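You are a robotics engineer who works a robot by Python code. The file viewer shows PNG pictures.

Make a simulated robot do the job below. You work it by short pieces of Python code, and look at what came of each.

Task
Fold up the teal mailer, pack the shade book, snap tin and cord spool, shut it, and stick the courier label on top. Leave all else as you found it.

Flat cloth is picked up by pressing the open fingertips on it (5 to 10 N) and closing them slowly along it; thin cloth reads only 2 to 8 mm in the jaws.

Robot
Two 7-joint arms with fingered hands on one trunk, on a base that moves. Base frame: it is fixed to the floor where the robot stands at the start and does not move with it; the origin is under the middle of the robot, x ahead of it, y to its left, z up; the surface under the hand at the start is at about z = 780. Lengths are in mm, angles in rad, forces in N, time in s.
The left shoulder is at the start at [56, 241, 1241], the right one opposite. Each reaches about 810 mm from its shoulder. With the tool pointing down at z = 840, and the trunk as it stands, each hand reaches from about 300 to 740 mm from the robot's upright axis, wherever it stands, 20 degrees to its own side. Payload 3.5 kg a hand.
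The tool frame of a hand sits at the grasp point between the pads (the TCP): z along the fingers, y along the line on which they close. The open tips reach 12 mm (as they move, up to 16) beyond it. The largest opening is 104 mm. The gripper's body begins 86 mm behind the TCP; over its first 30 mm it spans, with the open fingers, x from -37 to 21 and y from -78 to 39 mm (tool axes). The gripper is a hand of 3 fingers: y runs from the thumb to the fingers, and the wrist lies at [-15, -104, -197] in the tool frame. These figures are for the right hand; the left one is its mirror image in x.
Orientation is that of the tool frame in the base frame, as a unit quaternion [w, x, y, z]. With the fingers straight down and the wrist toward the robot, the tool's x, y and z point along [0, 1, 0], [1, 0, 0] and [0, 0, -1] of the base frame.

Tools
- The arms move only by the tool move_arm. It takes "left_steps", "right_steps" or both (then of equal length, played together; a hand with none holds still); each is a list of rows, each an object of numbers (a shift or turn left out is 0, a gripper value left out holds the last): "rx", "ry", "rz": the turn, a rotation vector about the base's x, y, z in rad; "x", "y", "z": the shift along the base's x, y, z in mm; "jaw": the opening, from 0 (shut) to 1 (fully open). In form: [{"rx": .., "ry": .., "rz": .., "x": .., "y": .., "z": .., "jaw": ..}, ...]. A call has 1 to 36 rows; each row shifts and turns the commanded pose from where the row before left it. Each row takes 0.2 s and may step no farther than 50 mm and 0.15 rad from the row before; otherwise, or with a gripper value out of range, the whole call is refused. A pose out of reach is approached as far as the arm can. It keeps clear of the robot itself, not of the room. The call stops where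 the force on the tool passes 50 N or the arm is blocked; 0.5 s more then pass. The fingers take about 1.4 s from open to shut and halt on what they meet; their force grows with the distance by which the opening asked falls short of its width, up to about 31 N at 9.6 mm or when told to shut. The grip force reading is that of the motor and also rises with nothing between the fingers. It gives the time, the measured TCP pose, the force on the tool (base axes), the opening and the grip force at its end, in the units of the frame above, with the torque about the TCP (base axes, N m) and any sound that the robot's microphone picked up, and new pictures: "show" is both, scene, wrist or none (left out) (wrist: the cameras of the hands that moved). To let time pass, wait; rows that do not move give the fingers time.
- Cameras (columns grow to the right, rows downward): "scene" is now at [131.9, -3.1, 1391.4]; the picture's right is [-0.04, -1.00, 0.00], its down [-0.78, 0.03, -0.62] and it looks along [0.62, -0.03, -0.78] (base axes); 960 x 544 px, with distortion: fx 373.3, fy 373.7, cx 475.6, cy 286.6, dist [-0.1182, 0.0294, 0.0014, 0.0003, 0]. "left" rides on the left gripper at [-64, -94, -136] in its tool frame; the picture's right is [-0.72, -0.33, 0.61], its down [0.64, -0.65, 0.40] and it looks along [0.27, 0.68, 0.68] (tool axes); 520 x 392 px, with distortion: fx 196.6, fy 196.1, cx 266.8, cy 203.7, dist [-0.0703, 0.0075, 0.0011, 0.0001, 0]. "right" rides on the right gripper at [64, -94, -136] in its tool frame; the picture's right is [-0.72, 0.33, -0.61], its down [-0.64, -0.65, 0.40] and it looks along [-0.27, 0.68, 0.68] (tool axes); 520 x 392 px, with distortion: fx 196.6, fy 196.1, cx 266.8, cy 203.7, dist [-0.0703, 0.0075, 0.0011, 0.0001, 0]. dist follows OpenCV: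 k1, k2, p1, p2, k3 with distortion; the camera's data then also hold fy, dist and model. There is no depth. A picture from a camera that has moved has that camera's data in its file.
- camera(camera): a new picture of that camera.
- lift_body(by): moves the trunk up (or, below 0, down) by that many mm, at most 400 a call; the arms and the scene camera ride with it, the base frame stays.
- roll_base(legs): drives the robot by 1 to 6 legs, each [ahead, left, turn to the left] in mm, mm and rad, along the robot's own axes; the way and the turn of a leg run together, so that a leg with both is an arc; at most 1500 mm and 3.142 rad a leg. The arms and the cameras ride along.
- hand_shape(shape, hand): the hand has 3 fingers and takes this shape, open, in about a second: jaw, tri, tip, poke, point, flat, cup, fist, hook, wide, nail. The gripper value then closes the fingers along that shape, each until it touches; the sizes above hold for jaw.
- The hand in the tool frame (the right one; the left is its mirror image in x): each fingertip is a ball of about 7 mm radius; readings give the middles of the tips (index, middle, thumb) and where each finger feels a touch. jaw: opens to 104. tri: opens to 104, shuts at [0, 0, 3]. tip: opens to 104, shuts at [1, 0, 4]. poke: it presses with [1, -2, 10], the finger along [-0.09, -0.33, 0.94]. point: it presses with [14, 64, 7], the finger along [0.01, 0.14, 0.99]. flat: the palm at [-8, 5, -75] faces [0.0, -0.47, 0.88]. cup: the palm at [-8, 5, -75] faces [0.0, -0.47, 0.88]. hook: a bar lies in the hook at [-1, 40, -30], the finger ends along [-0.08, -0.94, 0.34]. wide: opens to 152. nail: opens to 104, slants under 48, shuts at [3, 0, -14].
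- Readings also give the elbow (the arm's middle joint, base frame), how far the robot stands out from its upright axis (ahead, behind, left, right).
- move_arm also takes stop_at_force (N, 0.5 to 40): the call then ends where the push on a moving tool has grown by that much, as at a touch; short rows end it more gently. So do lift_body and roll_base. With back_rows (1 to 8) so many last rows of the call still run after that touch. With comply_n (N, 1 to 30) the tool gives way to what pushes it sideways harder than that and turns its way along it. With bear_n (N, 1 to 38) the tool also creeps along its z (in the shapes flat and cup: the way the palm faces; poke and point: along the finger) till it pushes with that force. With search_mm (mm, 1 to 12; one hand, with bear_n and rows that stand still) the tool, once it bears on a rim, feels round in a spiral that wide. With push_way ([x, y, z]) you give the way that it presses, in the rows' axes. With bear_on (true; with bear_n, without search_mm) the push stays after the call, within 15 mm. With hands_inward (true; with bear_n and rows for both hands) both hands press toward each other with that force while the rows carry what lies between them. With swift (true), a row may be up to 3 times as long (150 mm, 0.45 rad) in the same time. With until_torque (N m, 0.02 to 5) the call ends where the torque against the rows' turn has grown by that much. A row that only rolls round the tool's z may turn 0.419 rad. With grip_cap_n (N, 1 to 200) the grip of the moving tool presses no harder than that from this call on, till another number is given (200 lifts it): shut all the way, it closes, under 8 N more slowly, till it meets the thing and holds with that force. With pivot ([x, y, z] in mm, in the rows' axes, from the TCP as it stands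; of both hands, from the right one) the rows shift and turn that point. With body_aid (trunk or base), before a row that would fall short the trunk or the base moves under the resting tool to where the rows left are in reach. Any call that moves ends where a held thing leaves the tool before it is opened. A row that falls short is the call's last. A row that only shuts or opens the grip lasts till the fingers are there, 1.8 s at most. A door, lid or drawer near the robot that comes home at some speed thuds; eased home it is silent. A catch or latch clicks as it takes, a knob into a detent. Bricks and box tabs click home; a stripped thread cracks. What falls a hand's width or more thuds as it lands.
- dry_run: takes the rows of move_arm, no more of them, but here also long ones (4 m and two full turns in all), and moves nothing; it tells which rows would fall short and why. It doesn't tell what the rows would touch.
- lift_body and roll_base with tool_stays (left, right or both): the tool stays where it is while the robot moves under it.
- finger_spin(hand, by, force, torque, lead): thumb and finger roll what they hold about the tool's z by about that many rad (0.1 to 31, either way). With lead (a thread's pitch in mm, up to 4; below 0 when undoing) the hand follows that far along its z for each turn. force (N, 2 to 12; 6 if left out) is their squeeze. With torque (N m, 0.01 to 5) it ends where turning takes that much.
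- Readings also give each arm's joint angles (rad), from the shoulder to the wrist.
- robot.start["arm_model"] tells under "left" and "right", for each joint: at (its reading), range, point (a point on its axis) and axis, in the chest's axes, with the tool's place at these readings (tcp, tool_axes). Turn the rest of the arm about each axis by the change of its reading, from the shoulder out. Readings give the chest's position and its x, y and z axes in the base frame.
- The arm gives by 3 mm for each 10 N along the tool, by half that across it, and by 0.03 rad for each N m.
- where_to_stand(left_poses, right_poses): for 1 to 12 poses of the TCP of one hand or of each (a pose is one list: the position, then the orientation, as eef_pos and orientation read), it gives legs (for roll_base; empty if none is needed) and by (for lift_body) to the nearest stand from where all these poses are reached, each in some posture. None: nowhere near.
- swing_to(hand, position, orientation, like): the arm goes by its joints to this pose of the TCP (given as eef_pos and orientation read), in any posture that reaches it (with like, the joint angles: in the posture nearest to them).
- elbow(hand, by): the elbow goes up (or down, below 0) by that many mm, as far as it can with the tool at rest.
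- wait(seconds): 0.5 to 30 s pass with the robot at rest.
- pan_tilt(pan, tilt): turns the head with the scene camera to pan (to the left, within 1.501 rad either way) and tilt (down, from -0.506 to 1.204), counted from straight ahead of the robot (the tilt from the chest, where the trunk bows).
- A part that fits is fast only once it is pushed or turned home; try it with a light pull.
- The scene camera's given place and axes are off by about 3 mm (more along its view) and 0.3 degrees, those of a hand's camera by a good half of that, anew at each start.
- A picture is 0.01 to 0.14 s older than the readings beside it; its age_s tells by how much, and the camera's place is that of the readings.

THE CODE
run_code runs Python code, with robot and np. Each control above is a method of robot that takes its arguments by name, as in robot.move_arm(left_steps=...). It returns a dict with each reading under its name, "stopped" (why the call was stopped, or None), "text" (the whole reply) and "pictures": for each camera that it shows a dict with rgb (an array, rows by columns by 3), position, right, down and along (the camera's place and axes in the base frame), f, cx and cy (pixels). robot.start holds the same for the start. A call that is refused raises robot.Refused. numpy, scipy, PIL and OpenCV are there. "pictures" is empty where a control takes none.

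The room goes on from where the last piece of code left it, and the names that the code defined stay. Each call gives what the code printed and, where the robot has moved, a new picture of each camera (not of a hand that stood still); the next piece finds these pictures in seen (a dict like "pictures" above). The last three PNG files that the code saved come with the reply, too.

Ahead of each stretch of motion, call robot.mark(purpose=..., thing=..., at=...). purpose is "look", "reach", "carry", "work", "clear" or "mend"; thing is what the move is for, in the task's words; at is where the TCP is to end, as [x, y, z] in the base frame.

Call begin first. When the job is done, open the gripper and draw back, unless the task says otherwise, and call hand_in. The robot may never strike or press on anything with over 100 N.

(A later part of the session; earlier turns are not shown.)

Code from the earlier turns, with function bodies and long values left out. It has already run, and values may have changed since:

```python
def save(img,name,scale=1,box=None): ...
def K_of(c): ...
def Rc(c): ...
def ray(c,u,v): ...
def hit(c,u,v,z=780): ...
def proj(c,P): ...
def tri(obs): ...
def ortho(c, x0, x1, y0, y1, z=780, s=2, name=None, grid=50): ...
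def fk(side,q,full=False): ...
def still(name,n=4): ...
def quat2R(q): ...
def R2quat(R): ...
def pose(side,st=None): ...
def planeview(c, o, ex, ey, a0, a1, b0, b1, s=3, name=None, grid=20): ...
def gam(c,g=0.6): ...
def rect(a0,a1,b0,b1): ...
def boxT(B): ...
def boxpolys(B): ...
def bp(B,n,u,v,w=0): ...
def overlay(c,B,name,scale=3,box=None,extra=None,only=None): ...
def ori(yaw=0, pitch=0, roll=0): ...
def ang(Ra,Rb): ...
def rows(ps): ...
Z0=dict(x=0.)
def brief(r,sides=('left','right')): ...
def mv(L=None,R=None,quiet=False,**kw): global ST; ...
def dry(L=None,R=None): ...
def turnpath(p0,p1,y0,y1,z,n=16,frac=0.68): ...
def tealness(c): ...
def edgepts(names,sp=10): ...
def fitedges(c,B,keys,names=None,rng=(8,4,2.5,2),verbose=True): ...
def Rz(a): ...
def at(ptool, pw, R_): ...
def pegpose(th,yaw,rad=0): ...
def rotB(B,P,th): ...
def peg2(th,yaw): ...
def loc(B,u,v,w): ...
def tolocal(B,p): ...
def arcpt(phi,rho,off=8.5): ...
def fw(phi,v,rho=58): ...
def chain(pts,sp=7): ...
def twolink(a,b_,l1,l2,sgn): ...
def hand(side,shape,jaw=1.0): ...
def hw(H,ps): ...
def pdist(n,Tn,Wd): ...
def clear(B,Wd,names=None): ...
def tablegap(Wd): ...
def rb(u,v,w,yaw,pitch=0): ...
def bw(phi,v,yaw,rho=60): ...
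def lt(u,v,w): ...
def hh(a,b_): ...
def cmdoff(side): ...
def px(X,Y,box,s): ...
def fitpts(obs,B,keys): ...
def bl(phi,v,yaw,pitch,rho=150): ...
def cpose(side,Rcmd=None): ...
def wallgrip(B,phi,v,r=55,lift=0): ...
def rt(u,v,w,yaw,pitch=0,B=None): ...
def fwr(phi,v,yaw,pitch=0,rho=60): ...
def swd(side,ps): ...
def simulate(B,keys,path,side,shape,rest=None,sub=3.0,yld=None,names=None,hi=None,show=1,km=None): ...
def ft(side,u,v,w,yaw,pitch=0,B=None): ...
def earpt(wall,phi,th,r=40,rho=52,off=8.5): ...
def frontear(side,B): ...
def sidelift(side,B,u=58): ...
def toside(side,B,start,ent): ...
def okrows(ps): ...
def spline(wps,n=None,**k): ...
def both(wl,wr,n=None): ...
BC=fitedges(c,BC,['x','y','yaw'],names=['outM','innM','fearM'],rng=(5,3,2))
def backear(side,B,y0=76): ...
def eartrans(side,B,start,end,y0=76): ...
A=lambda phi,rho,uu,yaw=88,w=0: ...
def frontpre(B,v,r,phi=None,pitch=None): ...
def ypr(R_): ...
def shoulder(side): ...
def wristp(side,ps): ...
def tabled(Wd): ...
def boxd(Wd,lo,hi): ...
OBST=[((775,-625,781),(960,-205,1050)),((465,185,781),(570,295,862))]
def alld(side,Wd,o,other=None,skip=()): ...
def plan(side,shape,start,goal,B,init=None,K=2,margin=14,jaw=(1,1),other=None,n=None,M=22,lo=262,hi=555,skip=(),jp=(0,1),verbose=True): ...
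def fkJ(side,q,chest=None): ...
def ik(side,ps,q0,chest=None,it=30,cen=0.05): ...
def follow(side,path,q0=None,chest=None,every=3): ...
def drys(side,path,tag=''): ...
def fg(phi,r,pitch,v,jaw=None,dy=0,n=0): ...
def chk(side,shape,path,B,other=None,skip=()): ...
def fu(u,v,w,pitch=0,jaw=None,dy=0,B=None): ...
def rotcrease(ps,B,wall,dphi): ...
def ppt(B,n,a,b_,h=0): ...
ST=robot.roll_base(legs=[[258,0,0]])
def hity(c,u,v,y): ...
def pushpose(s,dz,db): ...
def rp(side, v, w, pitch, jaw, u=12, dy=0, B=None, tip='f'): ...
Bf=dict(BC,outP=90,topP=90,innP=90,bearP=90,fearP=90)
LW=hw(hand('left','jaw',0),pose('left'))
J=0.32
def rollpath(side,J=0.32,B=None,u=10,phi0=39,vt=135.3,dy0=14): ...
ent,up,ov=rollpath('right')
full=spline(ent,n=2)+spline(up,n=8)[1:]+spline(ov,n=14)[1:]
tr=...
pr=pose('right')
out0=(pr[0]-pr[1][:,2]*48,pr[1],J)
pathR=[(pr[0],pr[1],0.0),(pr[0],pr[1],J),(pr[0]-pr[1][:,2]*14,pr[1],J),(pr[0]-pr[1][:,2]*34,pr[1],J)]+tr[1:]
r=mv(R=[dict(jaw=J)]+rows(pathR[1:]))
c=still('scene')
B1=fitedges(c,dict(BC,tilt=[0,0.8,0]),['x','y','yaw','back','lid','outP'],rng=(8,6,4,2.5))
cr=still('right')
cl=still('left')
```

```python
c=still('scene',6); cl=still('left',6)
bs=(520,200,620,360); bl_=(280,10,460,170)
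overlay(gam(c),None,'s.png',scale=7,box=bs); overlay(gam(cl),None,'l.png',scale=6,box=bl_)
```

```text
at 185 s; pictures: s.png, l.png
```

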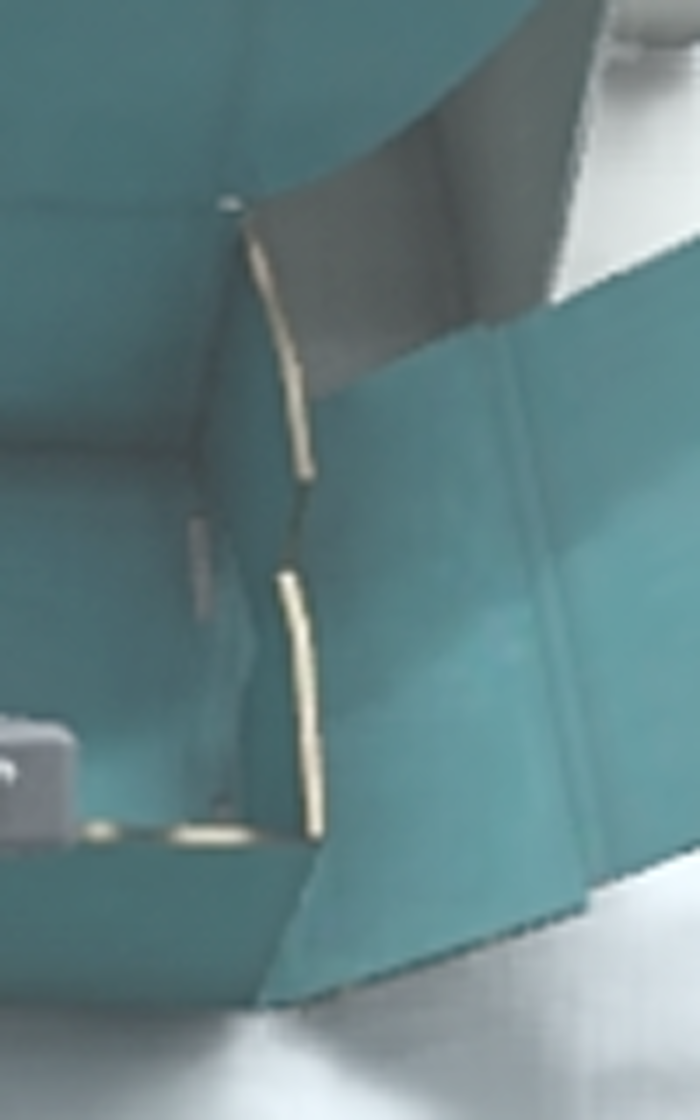

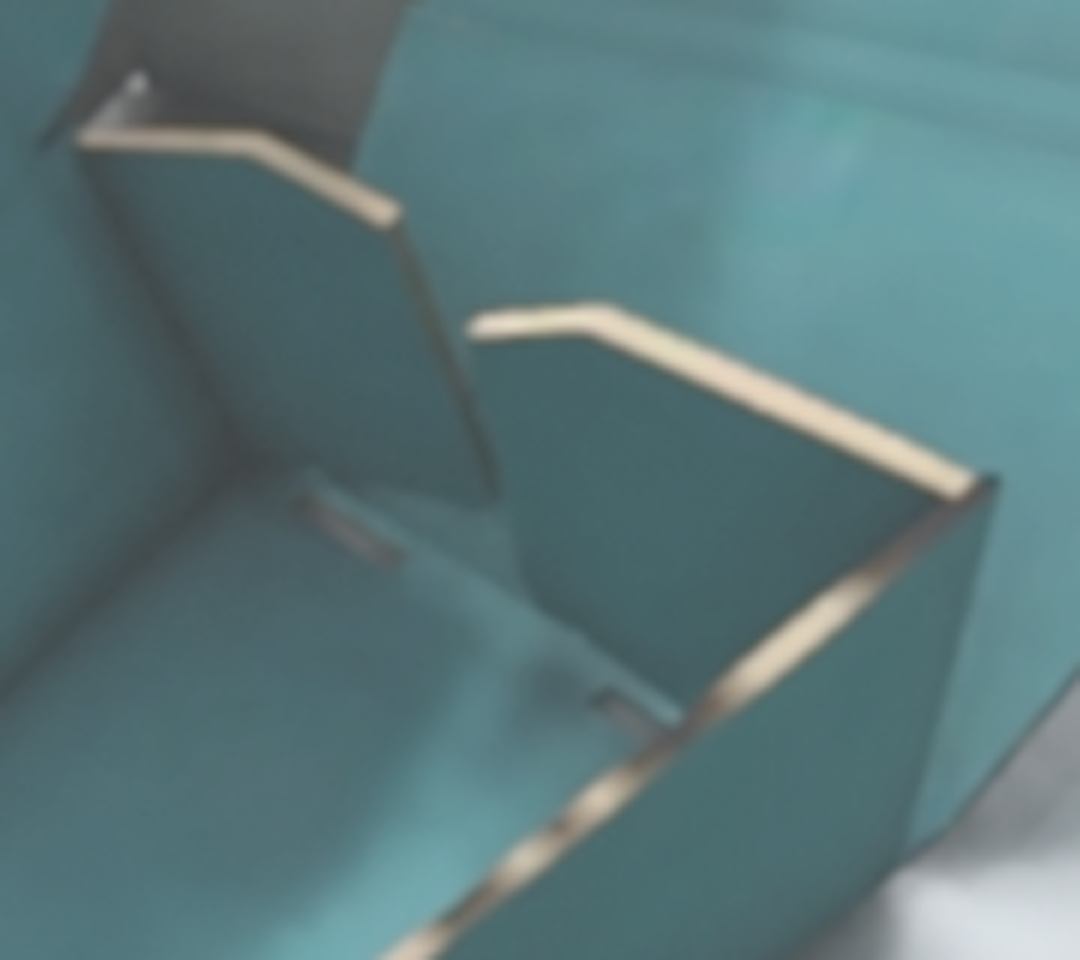

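```python
P_={'bear root':((248,218),(82,138)),'bear knee':((288,352),(255,142)),'bear end':((306,478),(395,216)),'fear end':((286,572),(474,328)),'fear knee':((303,640),(603,316)),'fear root':((316,836),(968,490)),'base corner':((268,1005),(900,868)),'side top front':((590,905),None)}
Bm=dict(BC,x=692.5,y=-334.6,z=783.6)
for k,(a,b_) in P_.items():
    if b_ is None: continue
    o1,d1=np.array(c['position']),ray(c,*px(*a,bs,7)); o2,d2=np.array(cl['position']),ray(cl,*px(*b_,bl_,6))
    d1=d1/np.linalg.norm(d1); d2=d2/np.linalg.norm(d2)
    t=np.linalg.lstsq(np.c_[d1,-d2],o2-o1,rcond=None)[0]; p1,p2=o1+t[0]*d1,o2+t[1]*d2
    print(k,np.round(tolocal(Bm,(p1+p2)/2),1),round(np.linalg.norm(p1-p2),1))
```

```text
bear root [-87.1 122.2  80.2] 0.8
bear knee [-39.7 127.7  82.7] 2.8
bear end [ -8.4 128.9  76.5] 0.3
fear end [ 11.9 123.8  68.8] 0.4
fear knee [ 39.  122.9  80. ] 0.9
fear root [ 85.8 121.9  77.5] 1.2
base corner [ 78.9 126.7  -1.9] 0.4
at 185 s; pictures: none, as the robot has not moved
```

```python
BC.update(x=694,y=-334.8,yaw=177.1,z=784.0,outP=42.5,back=84,front=87.5)
ent,up,ov=rollpath('right',phi0=41)
pr=pose('right')
p1=spline([(pr[0],pr[1],J)]+up+ov[1:3],n=16)
robot.mark(purpose='work',thing='teal mailer right side wall',at=[float(x) for x in p1[-1][0]])
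for p in p1: pass
r=mv(R=[{k:v for k,v in q.items() if k!='jaw'} for q in rows(p1)]); print(r['right_fingertips'])
c=still('scene'); B1=dict(BC,outP=90,topP=32,innP=12)
overlay(gam(c),B1,'s.png',scale=3,box=(360,120,760,400))
cr=still('right'); overlay(gam(cr),B1,'r.png',scale=2)
cl=still('left'); overlay(gam(cl),B1,'l.png',scale=2)
```

```text
t 188.7 stopped: None
left [ 620.  -308.3  822.9] z-axis [-0.12, 0.0, -0.99] y-axis [0.99, -0.03, -0.12] F [-1.2, 0.9, 14.8] M [0.02, 0.01, 0.0] w 1.9 g 31.0 q [1.14, 0.31, -1.26, 1.91, 0.51, -1.71, 1.3] elbow [478.4, -22.7, 977.6]
right [ 674.7 -455.7  899.9] z-axis [0.02, 0.38, -0.93] y-axis [0.05, 0.92, 0.38] F [-0.3, -0.3, 3.4] M [0.08, -0.01, -0.01] w 33.0 g 0.1 q [1.06, 0.7, -0.79, 1.51, 1.89, -1.2, -1.05] elbow [433.4, -748.6, 996.0]
  >> left_still pressing with: 14
  >> left_touch: [[-6.1, -4.7, 1.5], [12.9, -5.9, 4.2], [-0.5, -7.8, 1.3]]
  >> right_touch: [[8.7, 23.6, 12.0], [-10.4, 26.9, 10.6], -]
  >> right joints allow a turn about the tool's z of: [3.491, -2.094]
[[5.4, 22.4, 3.4], [-11.1, 23.9, 4.0], [-0.2, -25.7, 2.9]]
at 189 s; pictures: scene, right, s.png, r.png, l.png
```

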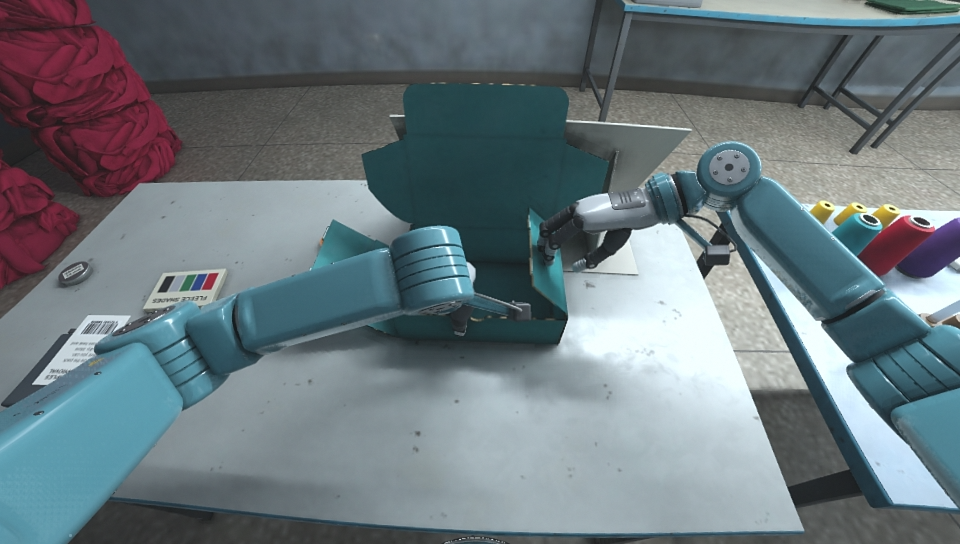

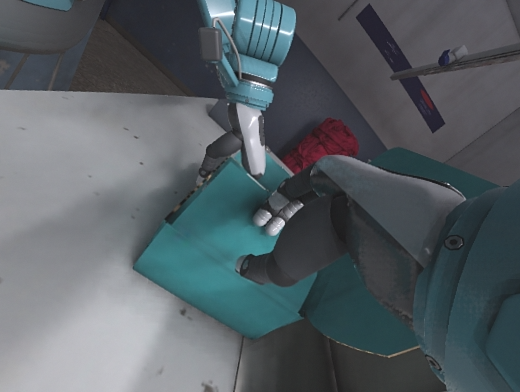

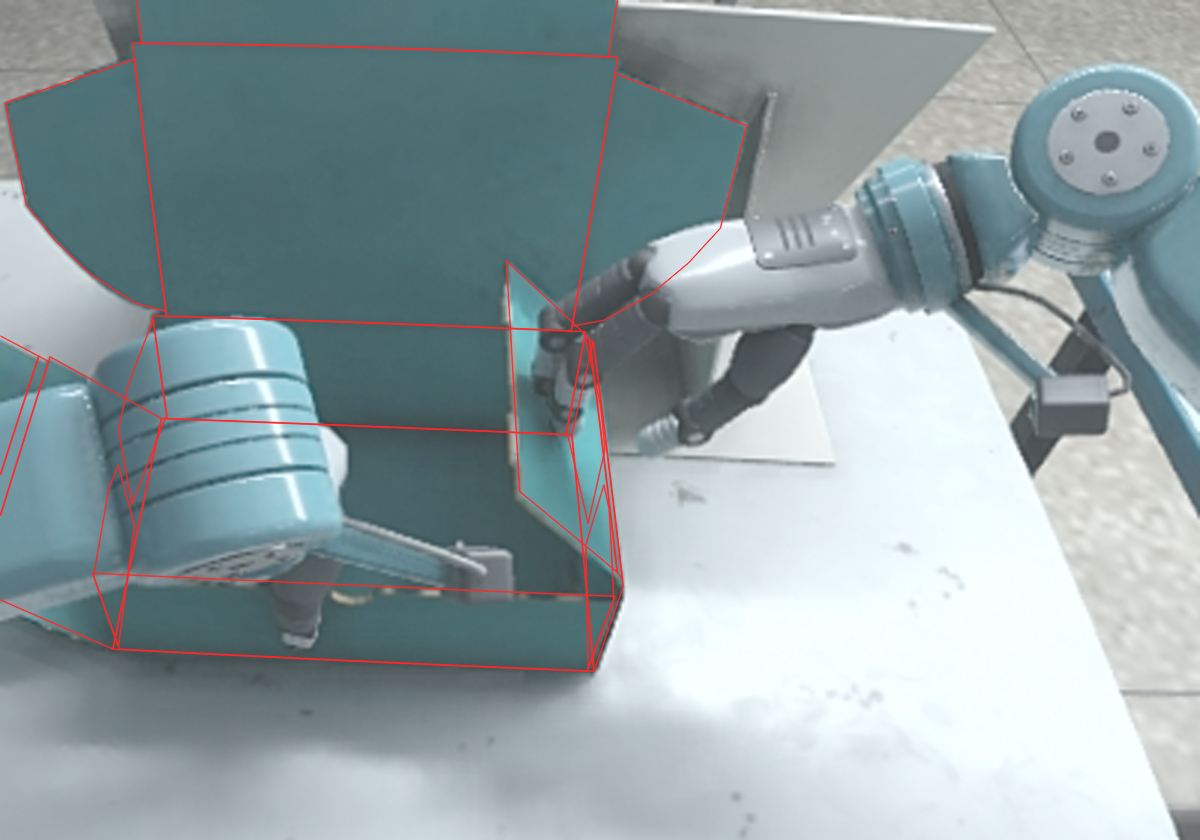

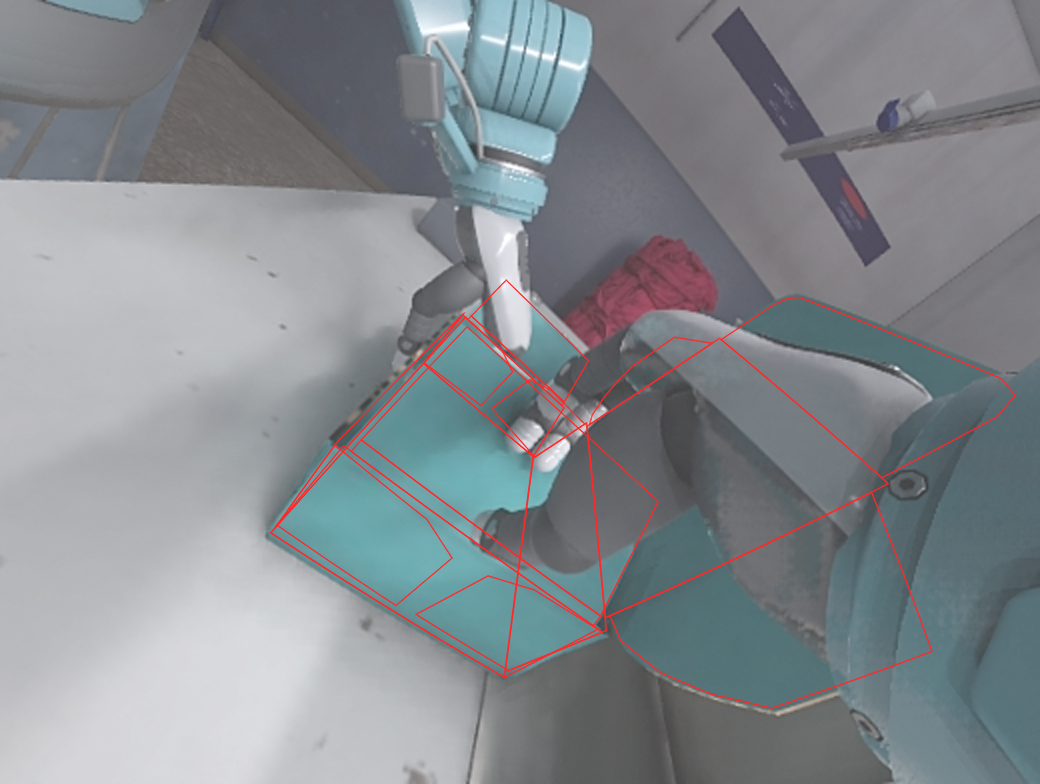

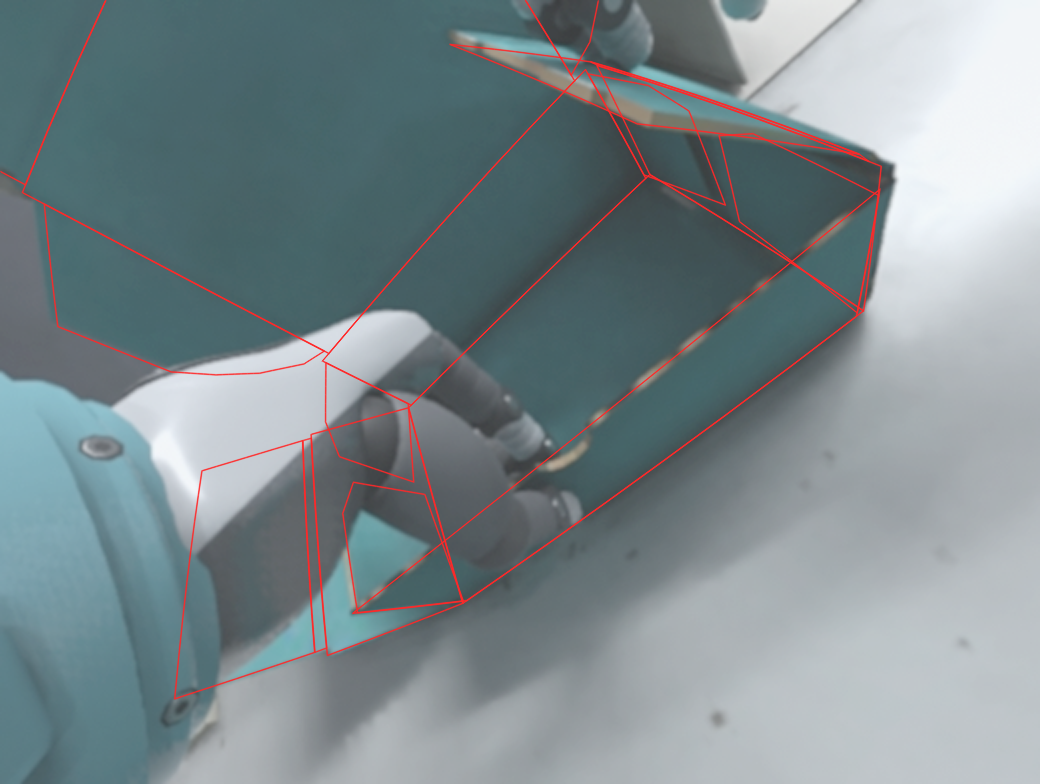

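```python
pr=pose('right'); tips=np.array(ST['right_fingertips'])@pr[1].T+pr[0]; print(np.round([tolocal(BC,t) for t in tips],1))
J2=0.44
def T2(side,th,rho,pit,J,u=10,B=None):
    t=np.radians(th); a=np.radians(min(th*0.75,100)); hv,hw_=-6.5*np.sin(a),78+6.5*np.cos(a)
    return rp(side,124.5+hv-rho*np.sin(t)+8.5*np.cos(t),hw_+rho*np.cos(t)+8.5*np.sin(t),pit,J,u,0,B)
H2=lambda side,w,pit,J,vt=135.6,u=10,B=None: rp(side,vt,w,pit,J,u,0,B,'t')
w2=[(pr[0],pr[1],J),T2('right',58,42,19,0.40),T2('right',74,41,15,J2),T2('right',92,39.5,12,J2),H2('right',60,9,J2),H2('right',44,6,J2),H2('right',31,4,J2)]
p2=spline(w2,n=13)
for p in p2:
    h=7+52*p[2]; print(np.round(tolocal(BC,p[0]+p[1]@[-2.5,h,3.7])),np.round(tolocal(BC,p[0]+p[1]@[0,-h,2.5])),round(p[2],2))
Bs,rs=simulate(dict(BC,outP=90,topP=32,innP=12),['outP','topP','innP'],p2,'right','jaw',rest={'outP':43,'topP':16,'innP':0},hi={'outP':91,'topP':108},km={'topP':3,'innP':3},yld={'outP':50,'topP':16,'innP':16},show=2)
```

```text
[[ 18.6  99.7 121.2]
 [  2.1  98.1 121.3]
 [ 12.9 144.4 103.5]]
[ 11.  98. 121.] [ 13. 143. 105.] 0.32
[ 10.  96. 119.] [ 13. 142. 102.] 0.34
[ 10.  91. 115.] [ 13. 142.  98.] 0.38
[ 10.  88. 110.] [ 12. 141.  94.] 0.41
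[ 10.  85. 106.] [ 12. 141.  91.] 0.42
[ 10.  82. 102.] [ 12. 140.  87.] 0.44
[10. 80. 96.] [ 13. 139.  83.] 0.44
[10. 79. 88.] [ 13. 137.  77.] 0.44
[ 9. 77. 79.] [ 11. 136.  69.] 0.44
[ 8. 76. 68.] [ 10. 136.  60.] 0.44
[ 7. 76. 59.] [ 10. 136.  52.] 0.44
[ 7. 76. 49.] [ 10. 136.  44.] 0.44
[ 7. 76. 39.] [ 10. 136.  35.] 0.44
[ 7. 76. 34.] [ 10. 136.  31.] 0.44
2 {'outP': 90, 'topP': 36, 'innP': 16} [('innP', 0)] table 93 swd 462
4 {'outP': 90, 'topP': 47, 'innP': 17} [('innP', 0)] table 86 swd 462
6 {'outP': 90, 'topP': 59, 'innP': 20} [('innP', 0)] table 78 swd 462
8 {'outP': 88, 'topP': 77, 'innP': 25} [('outP', 25), ('innP', 0)] table 64 swd 465
10 {'outP': 88, 'topP': 94, 'innP': 29} [('outP', 28), ('topP', 28), ('innP', 0)] table 47 swd 469
12 {'outP': 89, 'topP': 107, 'innP': 31} [('fearP', 28), ('outP', 28), ('innP', 0)] table 31 swd 473
at 189 s; pictures: none, as the robot has not moved
```

```python
w2=[(pr[0],pr[1],J),T2('right',58,42,19,0.41),T2('right',74,40.5,15,J2),T2('right',92,38.5,13,J2),H2('right',60,9,J2,136.8),H2('right',44,7,J2,136.6),H2('right',31,5,J2,136.4)]
p2=spline(w2,n=13)
rw=rows(p2); last=J
for q in rw:
    if abs(q['jaw']-last)<0.03 and abs(q['jaw']-J2)>0.004 or abs(last-J2)<0.005: q.pop('jaw')
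    else: last=q['jaw']
print([round(q.get('jaw',-1),2) for q in rw])
for i,q in enumerate(rw): q.pop('jaw',None)
rw[0]['jaw']=0.36; rw[1]['jaw']=0.40; rw[3]['jaw']=J2
robot.mark(purpose='work',thing='teal mailer right inner wall',at=[float(x) for x in p2[-1][0]])
r=mv(R=rw); print(r['right_fingertips'])
c=still('scene'); B1=dict(BC,outP=90,topP=100,innP=45)
overlay(gam(c),B1,'s.png',scale=3,box=(360,120,760,400))
cr=still('right'); overlay(gam(cr),B1,'r.png',scale=2)
cl=still('left'); overlay(gam(cl),None,'l.png',scale=4,box=(230,0,500,220))
```

```text
[-1, 0.38, 0.41, -1, 0.44, -1, -1, -1, -1, -1, -1, -1, -1]
t 191.8 stopped: None
left [ 620.  -308.3  822.9] z-axis [-0.12, 0.0, -0.99] y-axis [0.99, -0.03, -0.12] F [-0.9, 0.6, 15.2] M [-0.02, 0.05, -0.01] w 1.9 g 30.9 q [1.14, 0.31, -1.26, 1.91, 0.51, -1.71, 1.3] elbow [478.4, -22.7, 977.6]
right [ 678.1 -439.6  820.7] z-axis [0.0, 0.09, -1.0] y-axis [0.05, 0.99, 0.09] F [0.7, 2.1, 1.1] M [0.06, -0.03, 0.03] w 46.0 g 0.0 q [1.11, 0.58, -0.98, 1.44, 1.59, -1.2, -0.93] elbow [455.4, -714.8, 991.2]
  >> left_still pressing with: 14
  >> left_touch: [[-6.5, -5.3, 1.9], [13.5, -4.7, 4.2], [0.1, -7.7, 1.1]]
  >> right_touch: [[6.3, 24.6, 6.8], [-16.6, 28.7, 13.4], -]
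  >> right joints allow a turn about the tool's z of: [2.269, -2.094]
[[5.4, 30.3, 4.5], [-10.6, 30.2, 5.1], [0.3, -31.7, 3.2]]
at 192 s; pictures: scene, right, s.png, r.png, l.png
```

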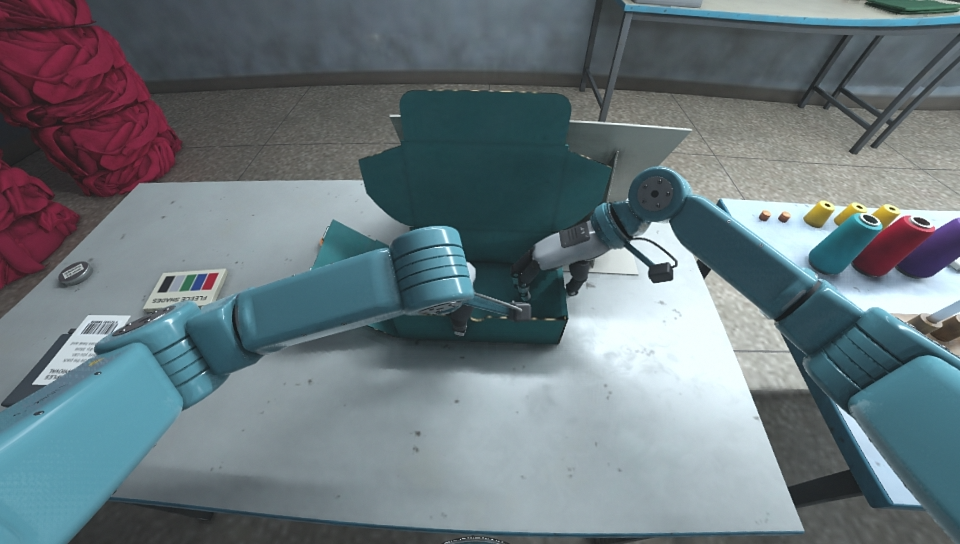

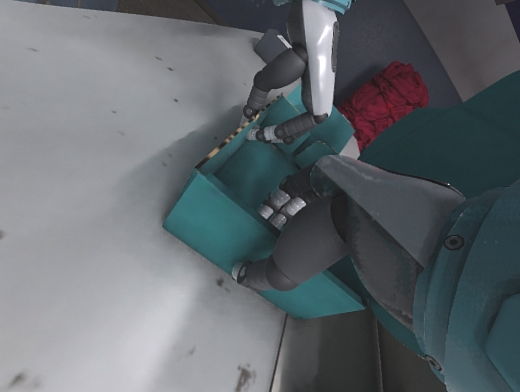

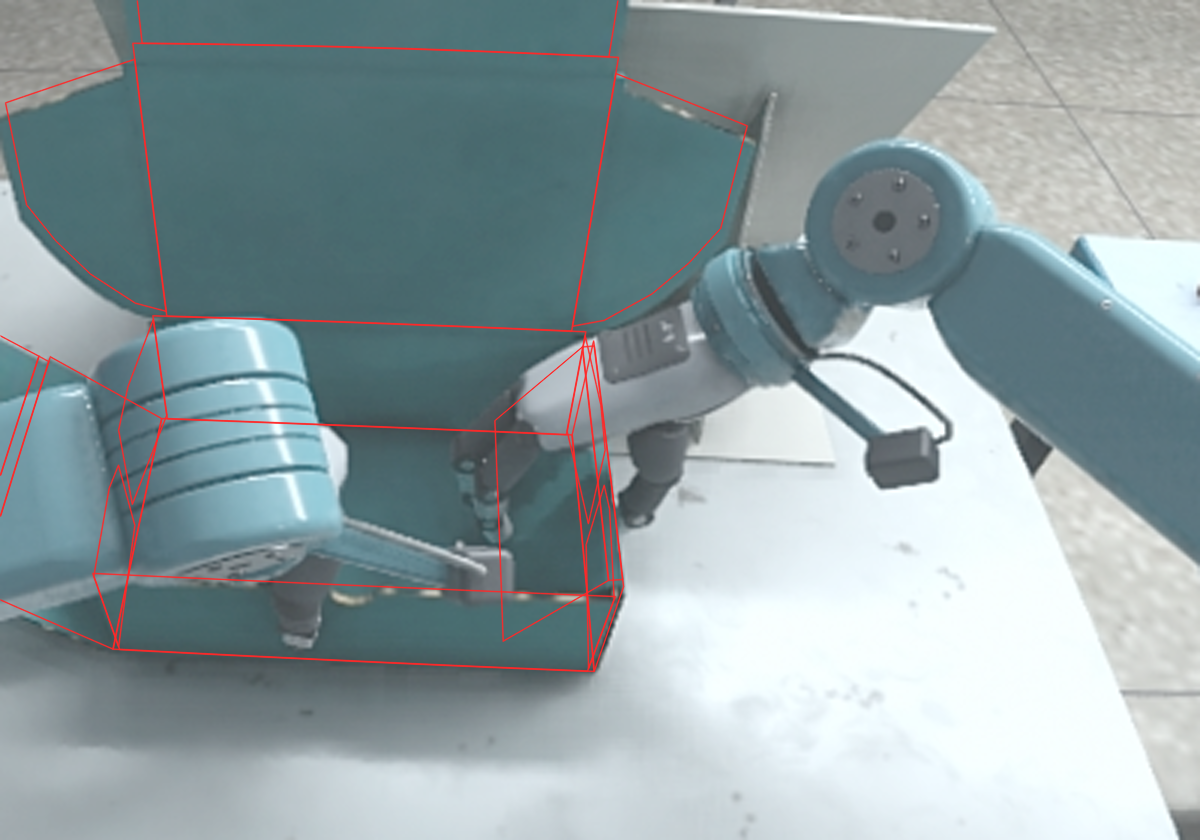

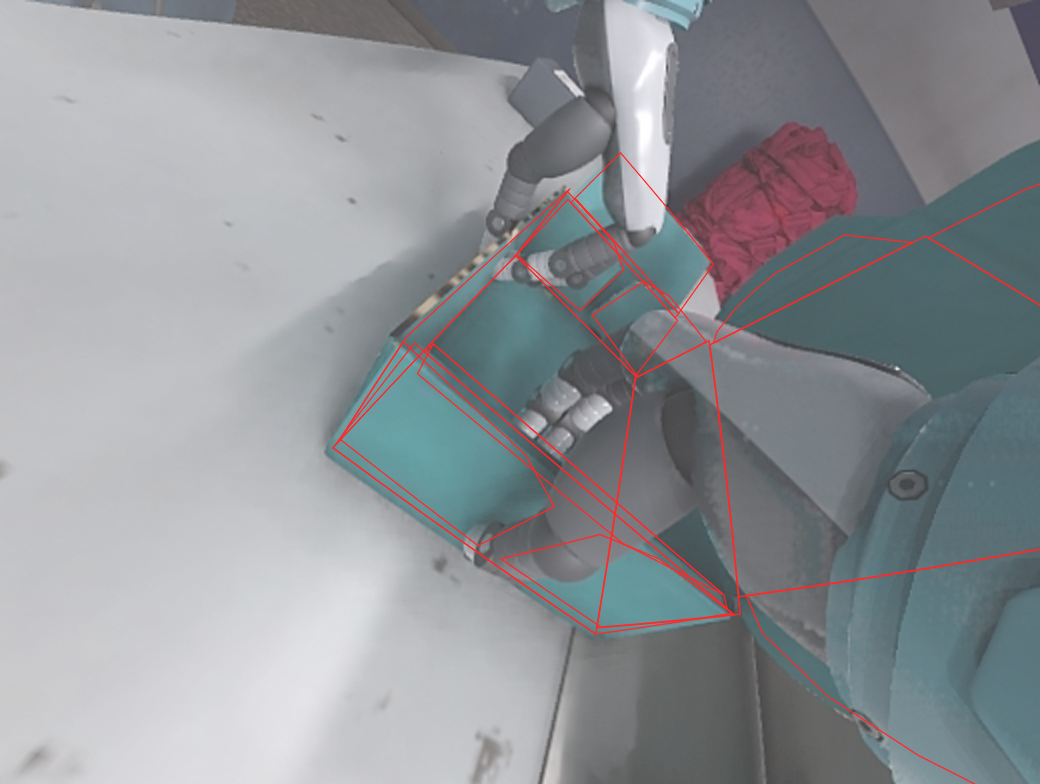

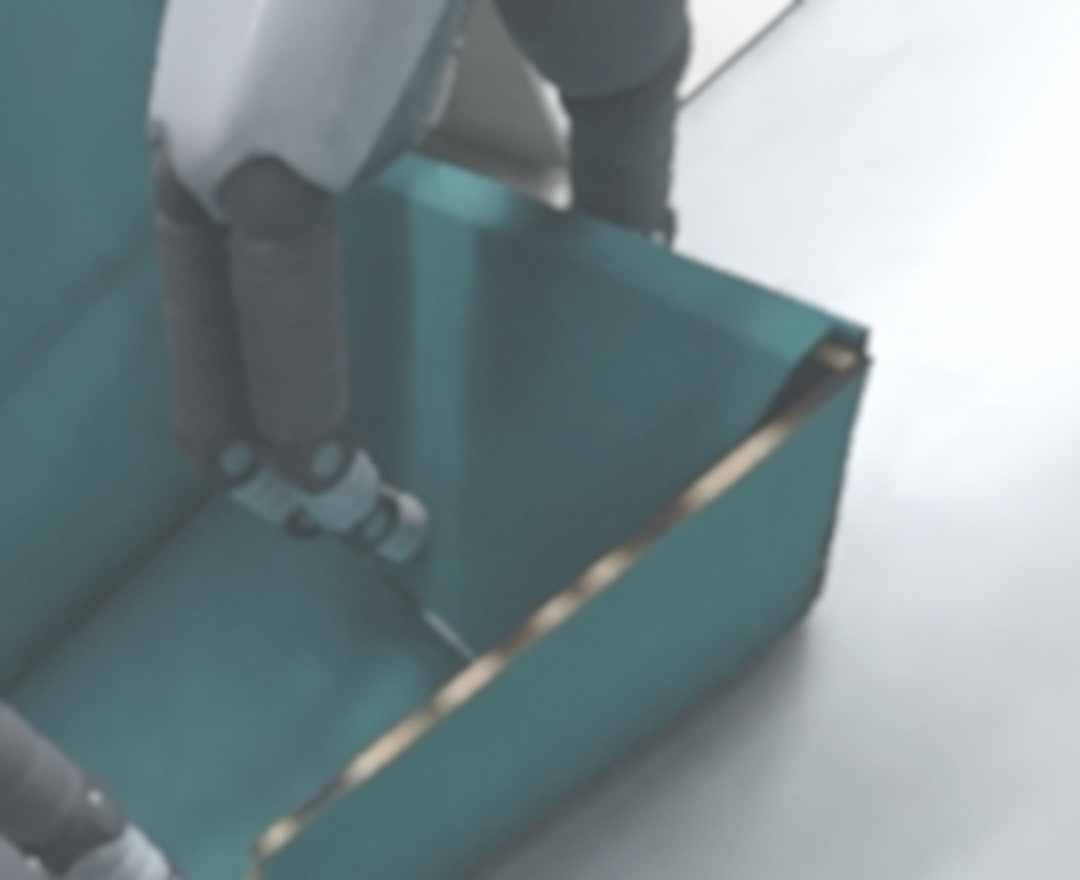

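```python
pr=pose('right'); outw=Rz(BC['yaw'])@np.array([0,1.,0]); print(tolocal(BC,pr[0]))
Rq=ori(BC['yaw']-90,2)
p3=spline([pr,(pr[0]+outw*26+[0,0,-4],Rq)],n=5)
robot.mark(purpose='work',thing='teal mailer right inner wall',at=[float(x) for x in p3[-1][0]])
r=mv(R=rows(p3),stop_at_force=7); print(r['right_fingertips'],tolocal(BC,pose('right')[0]))
cl=still('left'); overlay(gam(cl),None,'l.png',scale=4,box=(230,0,500,220))
```

```text
[ 10.6 105.5  36.7]
t 193.2 stopped: None
left [ 620.1 -308.4  822.9] z-axis [-0.12, -0.0, -0.99] y-axis [0.99, -0.03, -0.12] F [-1.4, -1.6, 13.8] M [-0.03, 0.01, 0.0] w 1.9 g 31.0 q [1.14, 0.31, -1.26, 1.91, 0.51, -1.7, 1.3] elbow [477.5, -25.3, 977.0]
right [ 676.7 -464.4  813.5] z-axis [0.01, 0.04, -1.0] y-axis [0.05, 1.0, 0.04] F [-0.6, 5.3, 0.1] M [0.04, -0.04, 0.05] w 47.0 g 0.0 q [1.13, 0.63, -1.02, 1.45, 1.6, -1.21, -0.95] elbow [449.6, -727.3, 1001.0]
  >> left_still pressing with: 14
  >> left_touch: [[-6.0, -5.2, 1.8], [13.3, -5.2, 4.4], [0.0, -8.4, 1.2]]
  >> right_touch: [[6.3, 26.4, 5.5], [-10.4, 26.1, 5.9], -]
  >> right joints allow a turn about the tool's z of: [2.269, -2.094]
[[5.8, 30.6, 4.1], [-10.8, 30.6, 3.9], [0.3, -31.7, 3.2]] [ 10.7 130.3  29.5]
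at 193 s; pictures: scene, right, l.png
```

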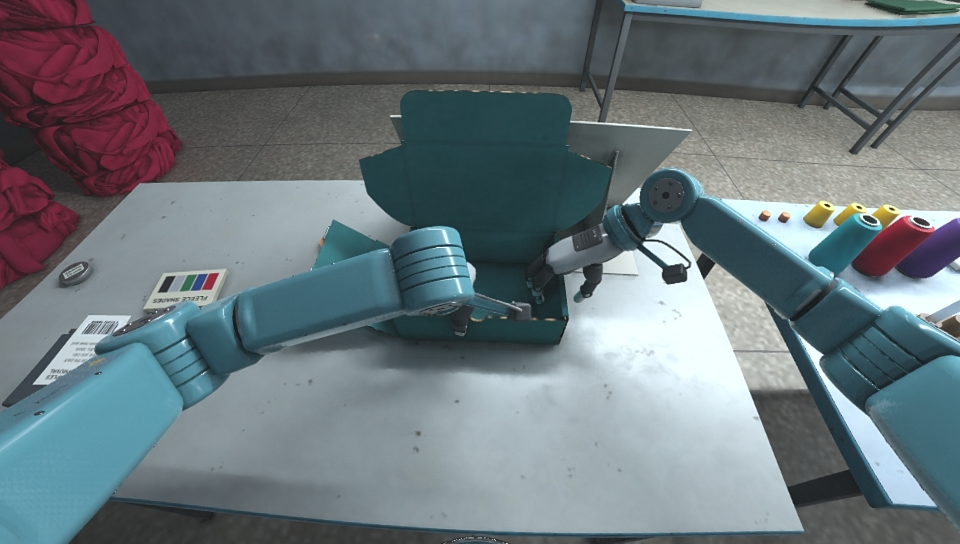

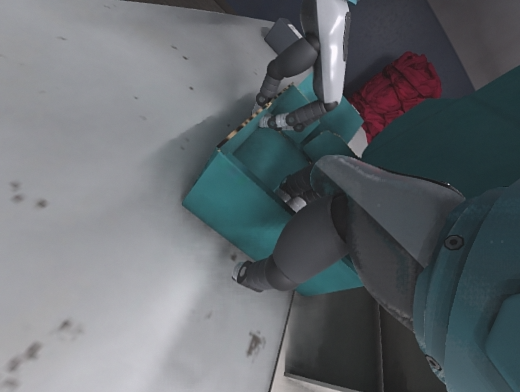

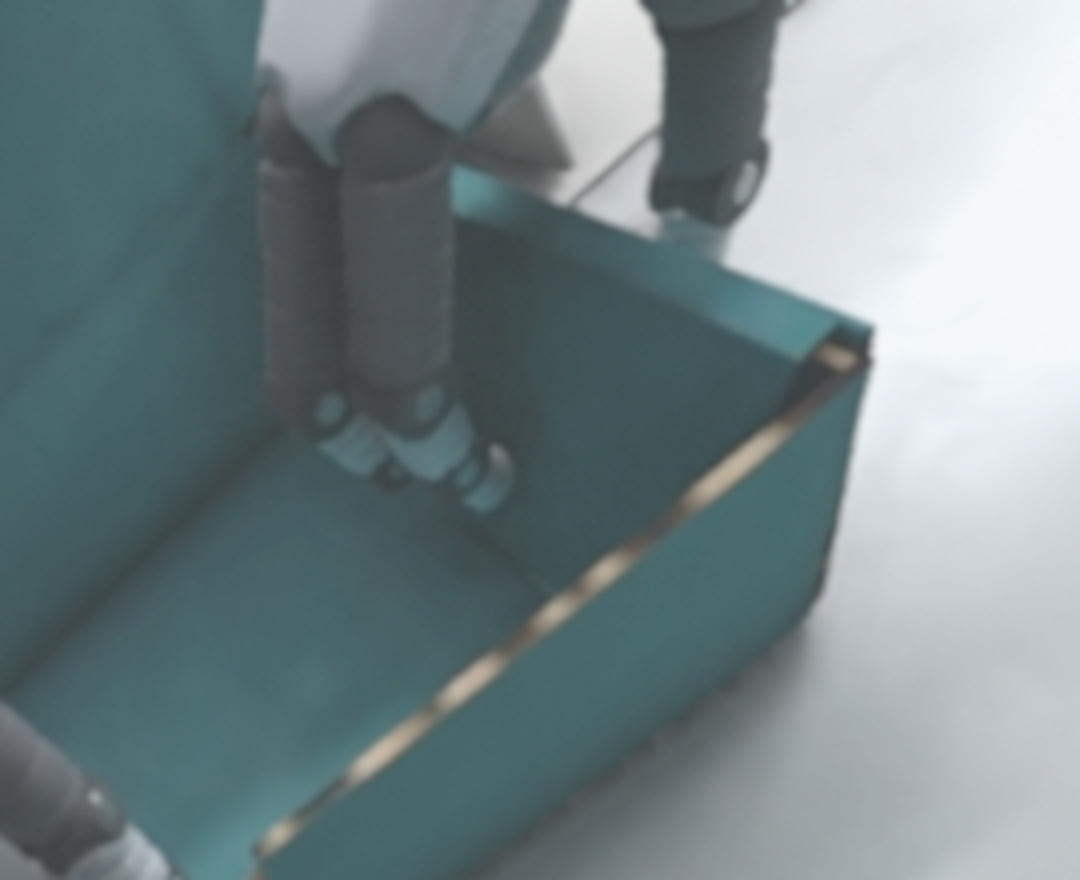

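```python
r=mv(R=[dict(jaw=0.0),Z0,Z0,Z0]); print(r['right_fingertips'],tolocal(BC,pose('right')[0]))
cl=still('left'); overlay(gam(cl),None,'l.png',scale=4,box=(230,0,500,220))
```

```text
t 197.1 stopped: None
left [ 619.2 -307.2  824.3] z-axis [-0.12, 0.0, -0.99] y-axis [0.99, -0.03, -0.12] F [-1.2, 2.9, 14.7] M [0.02, 0.01, 0.02] w 2.1 g 30.9 q [1.14, 0.31, -1.26, 1.91, 0.51, -1.7, 1.3] elbow [478.2, -20.2, 976.5]
right [ 677.6 -470.   812.5] z-axis [0.0, 0.03, -1.0] y-axis [0.06, 1.0, 0.03] F [1.3, -7.3, -0.5] M [0.02, 0.01, -0.06] w 15.3 g 31.0 q [1.13, 0.64, -1.02, 1.45, 1.6, -1.21, -0.95] elbow [451.2, -732.2, 1001.6]
  >> left_mean force: [-1.35, 0.25, 14.21]
  >> left_still pressing with: 14
  >> left_touch: [[-4.9, -4.7, 1.5], [13.0, -5.1, 3.8], [0.3, -7.5, 0.9]]
  >> right_mean force: [0.01, 0.68, 0.62]
  >> right_touch: [[5.3, 18.7, 3.3], [-11.5, 17.7, 2.1], [-0.2, 8.0, 1.1]]
  >> right joints allow a turn about the tool's z of: [2.269, -2.094]
[[5.3, 22.2, 2.4], [-11.5, 23.0, 2.4], [0.5, 3.9, 0.2]] [  9.5 135.9  28.5]
at 197 s; pictures: scene, right, l.png
```

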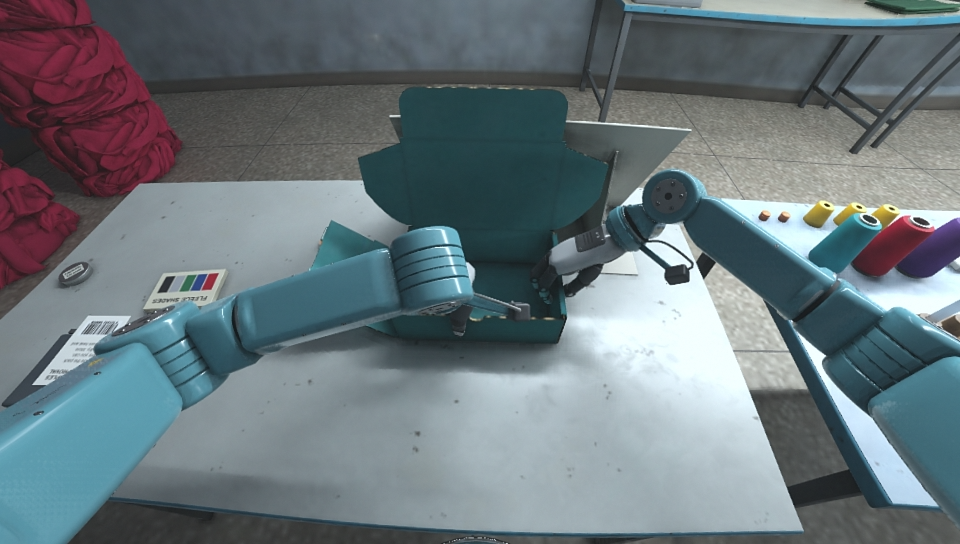

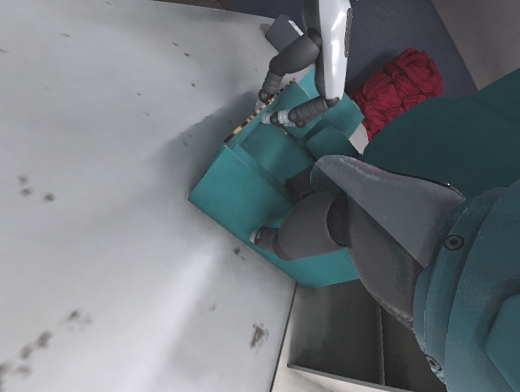

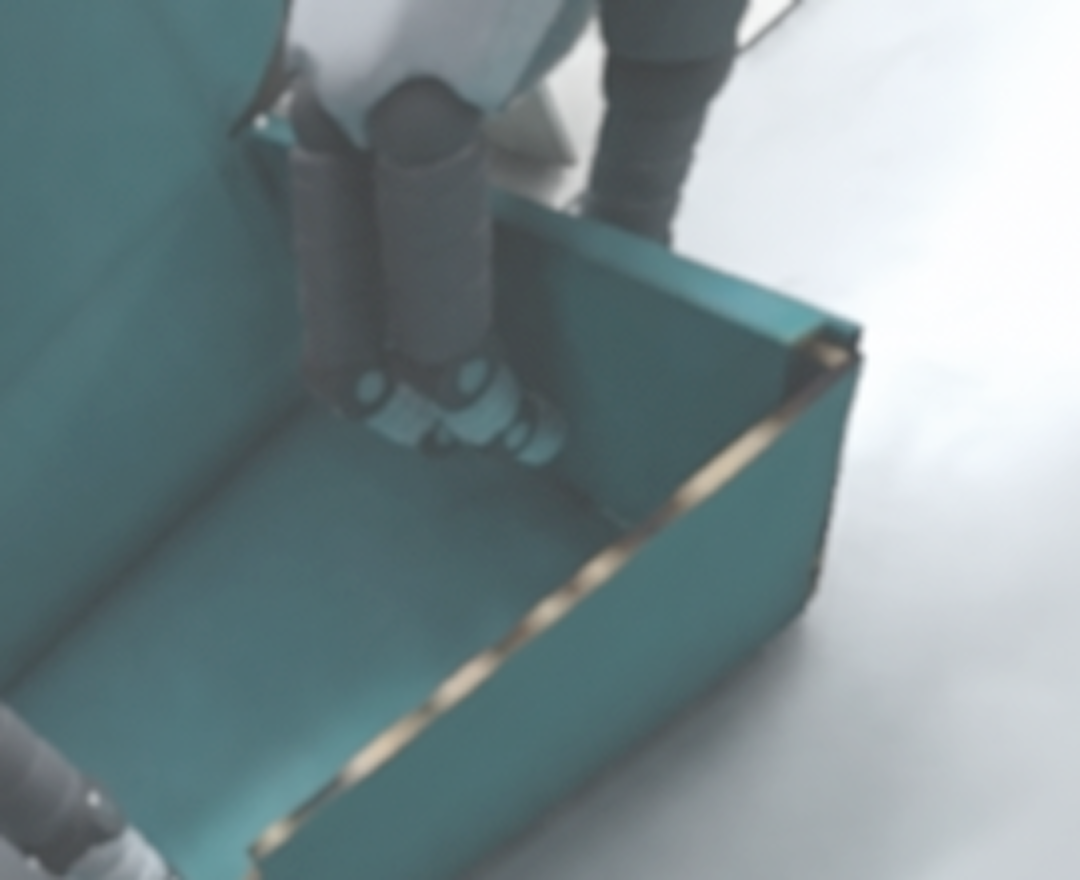

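```python
d_=outw*5
r=mv(R=[dict(x=float(d_[0]),y=float(d_[1]))]+[Z0]*4,bear_n=22); print(r['right_fingertips'],tolocal(BC,pose('right')[0]))
cl=still('left'); overlay(gam(cl),None,'l.png',scale=4,box=(230,0,500,220))
```

```text
t 198.3 stopped: None
left [ 618.8 -307.1  824.3] z-axis [-0.12, 0.0, -0.99] y-axis [0.99, -0.03, -0.12] F [0.6, 1.8, 13.9] M [0.0, -0.03, -0.02] w 2.1 g 31.4 q [1.14, 0.31, -1.27, 1.9, 0.51, -1.7, 1.3] elbow [478.2, -20.2, 976.5]
right [ 678.  -471.9  810.2] z-axis [0.01, 0.05, -1.0] y-axis [0.05, 1.0, 0.05] F [-1.0, -7.1, 21.0] M [0.31, -0.02, -0.01] w 16.2 g 31.3 q [1.11, 0.64, -1.0, 1.43, 1.61, -1.2, -0.98] elbow [448.5, -731.4, 996.9]
  >> left_mean force: [0.73, 1.07, 13.22]
  >> left_still pressing with: 14
  >> left_touch: [[-5.0, -5.3, 2.4], [13.5, -4.2, 4.4], [-0.2, -8.0, 0.5]]
  >> right_mean force: [-1.27, -5.35, 16.68]
  >> right_touch: [[5.8, 19.2, 2.8], [-10.2, 19.1, 1.9], [1.4, 10.1, 0.0]]
  >> right joints allow a turn about the tool's z of: [3.665, -2.094]
[[5.6, 22.6, 3.3], [-9.3, 23.7, 1.4], [0.2, 4.4, 0.1]] [  9.  137.7  26.2]
at 198 s; pictures: scene, l.png
```

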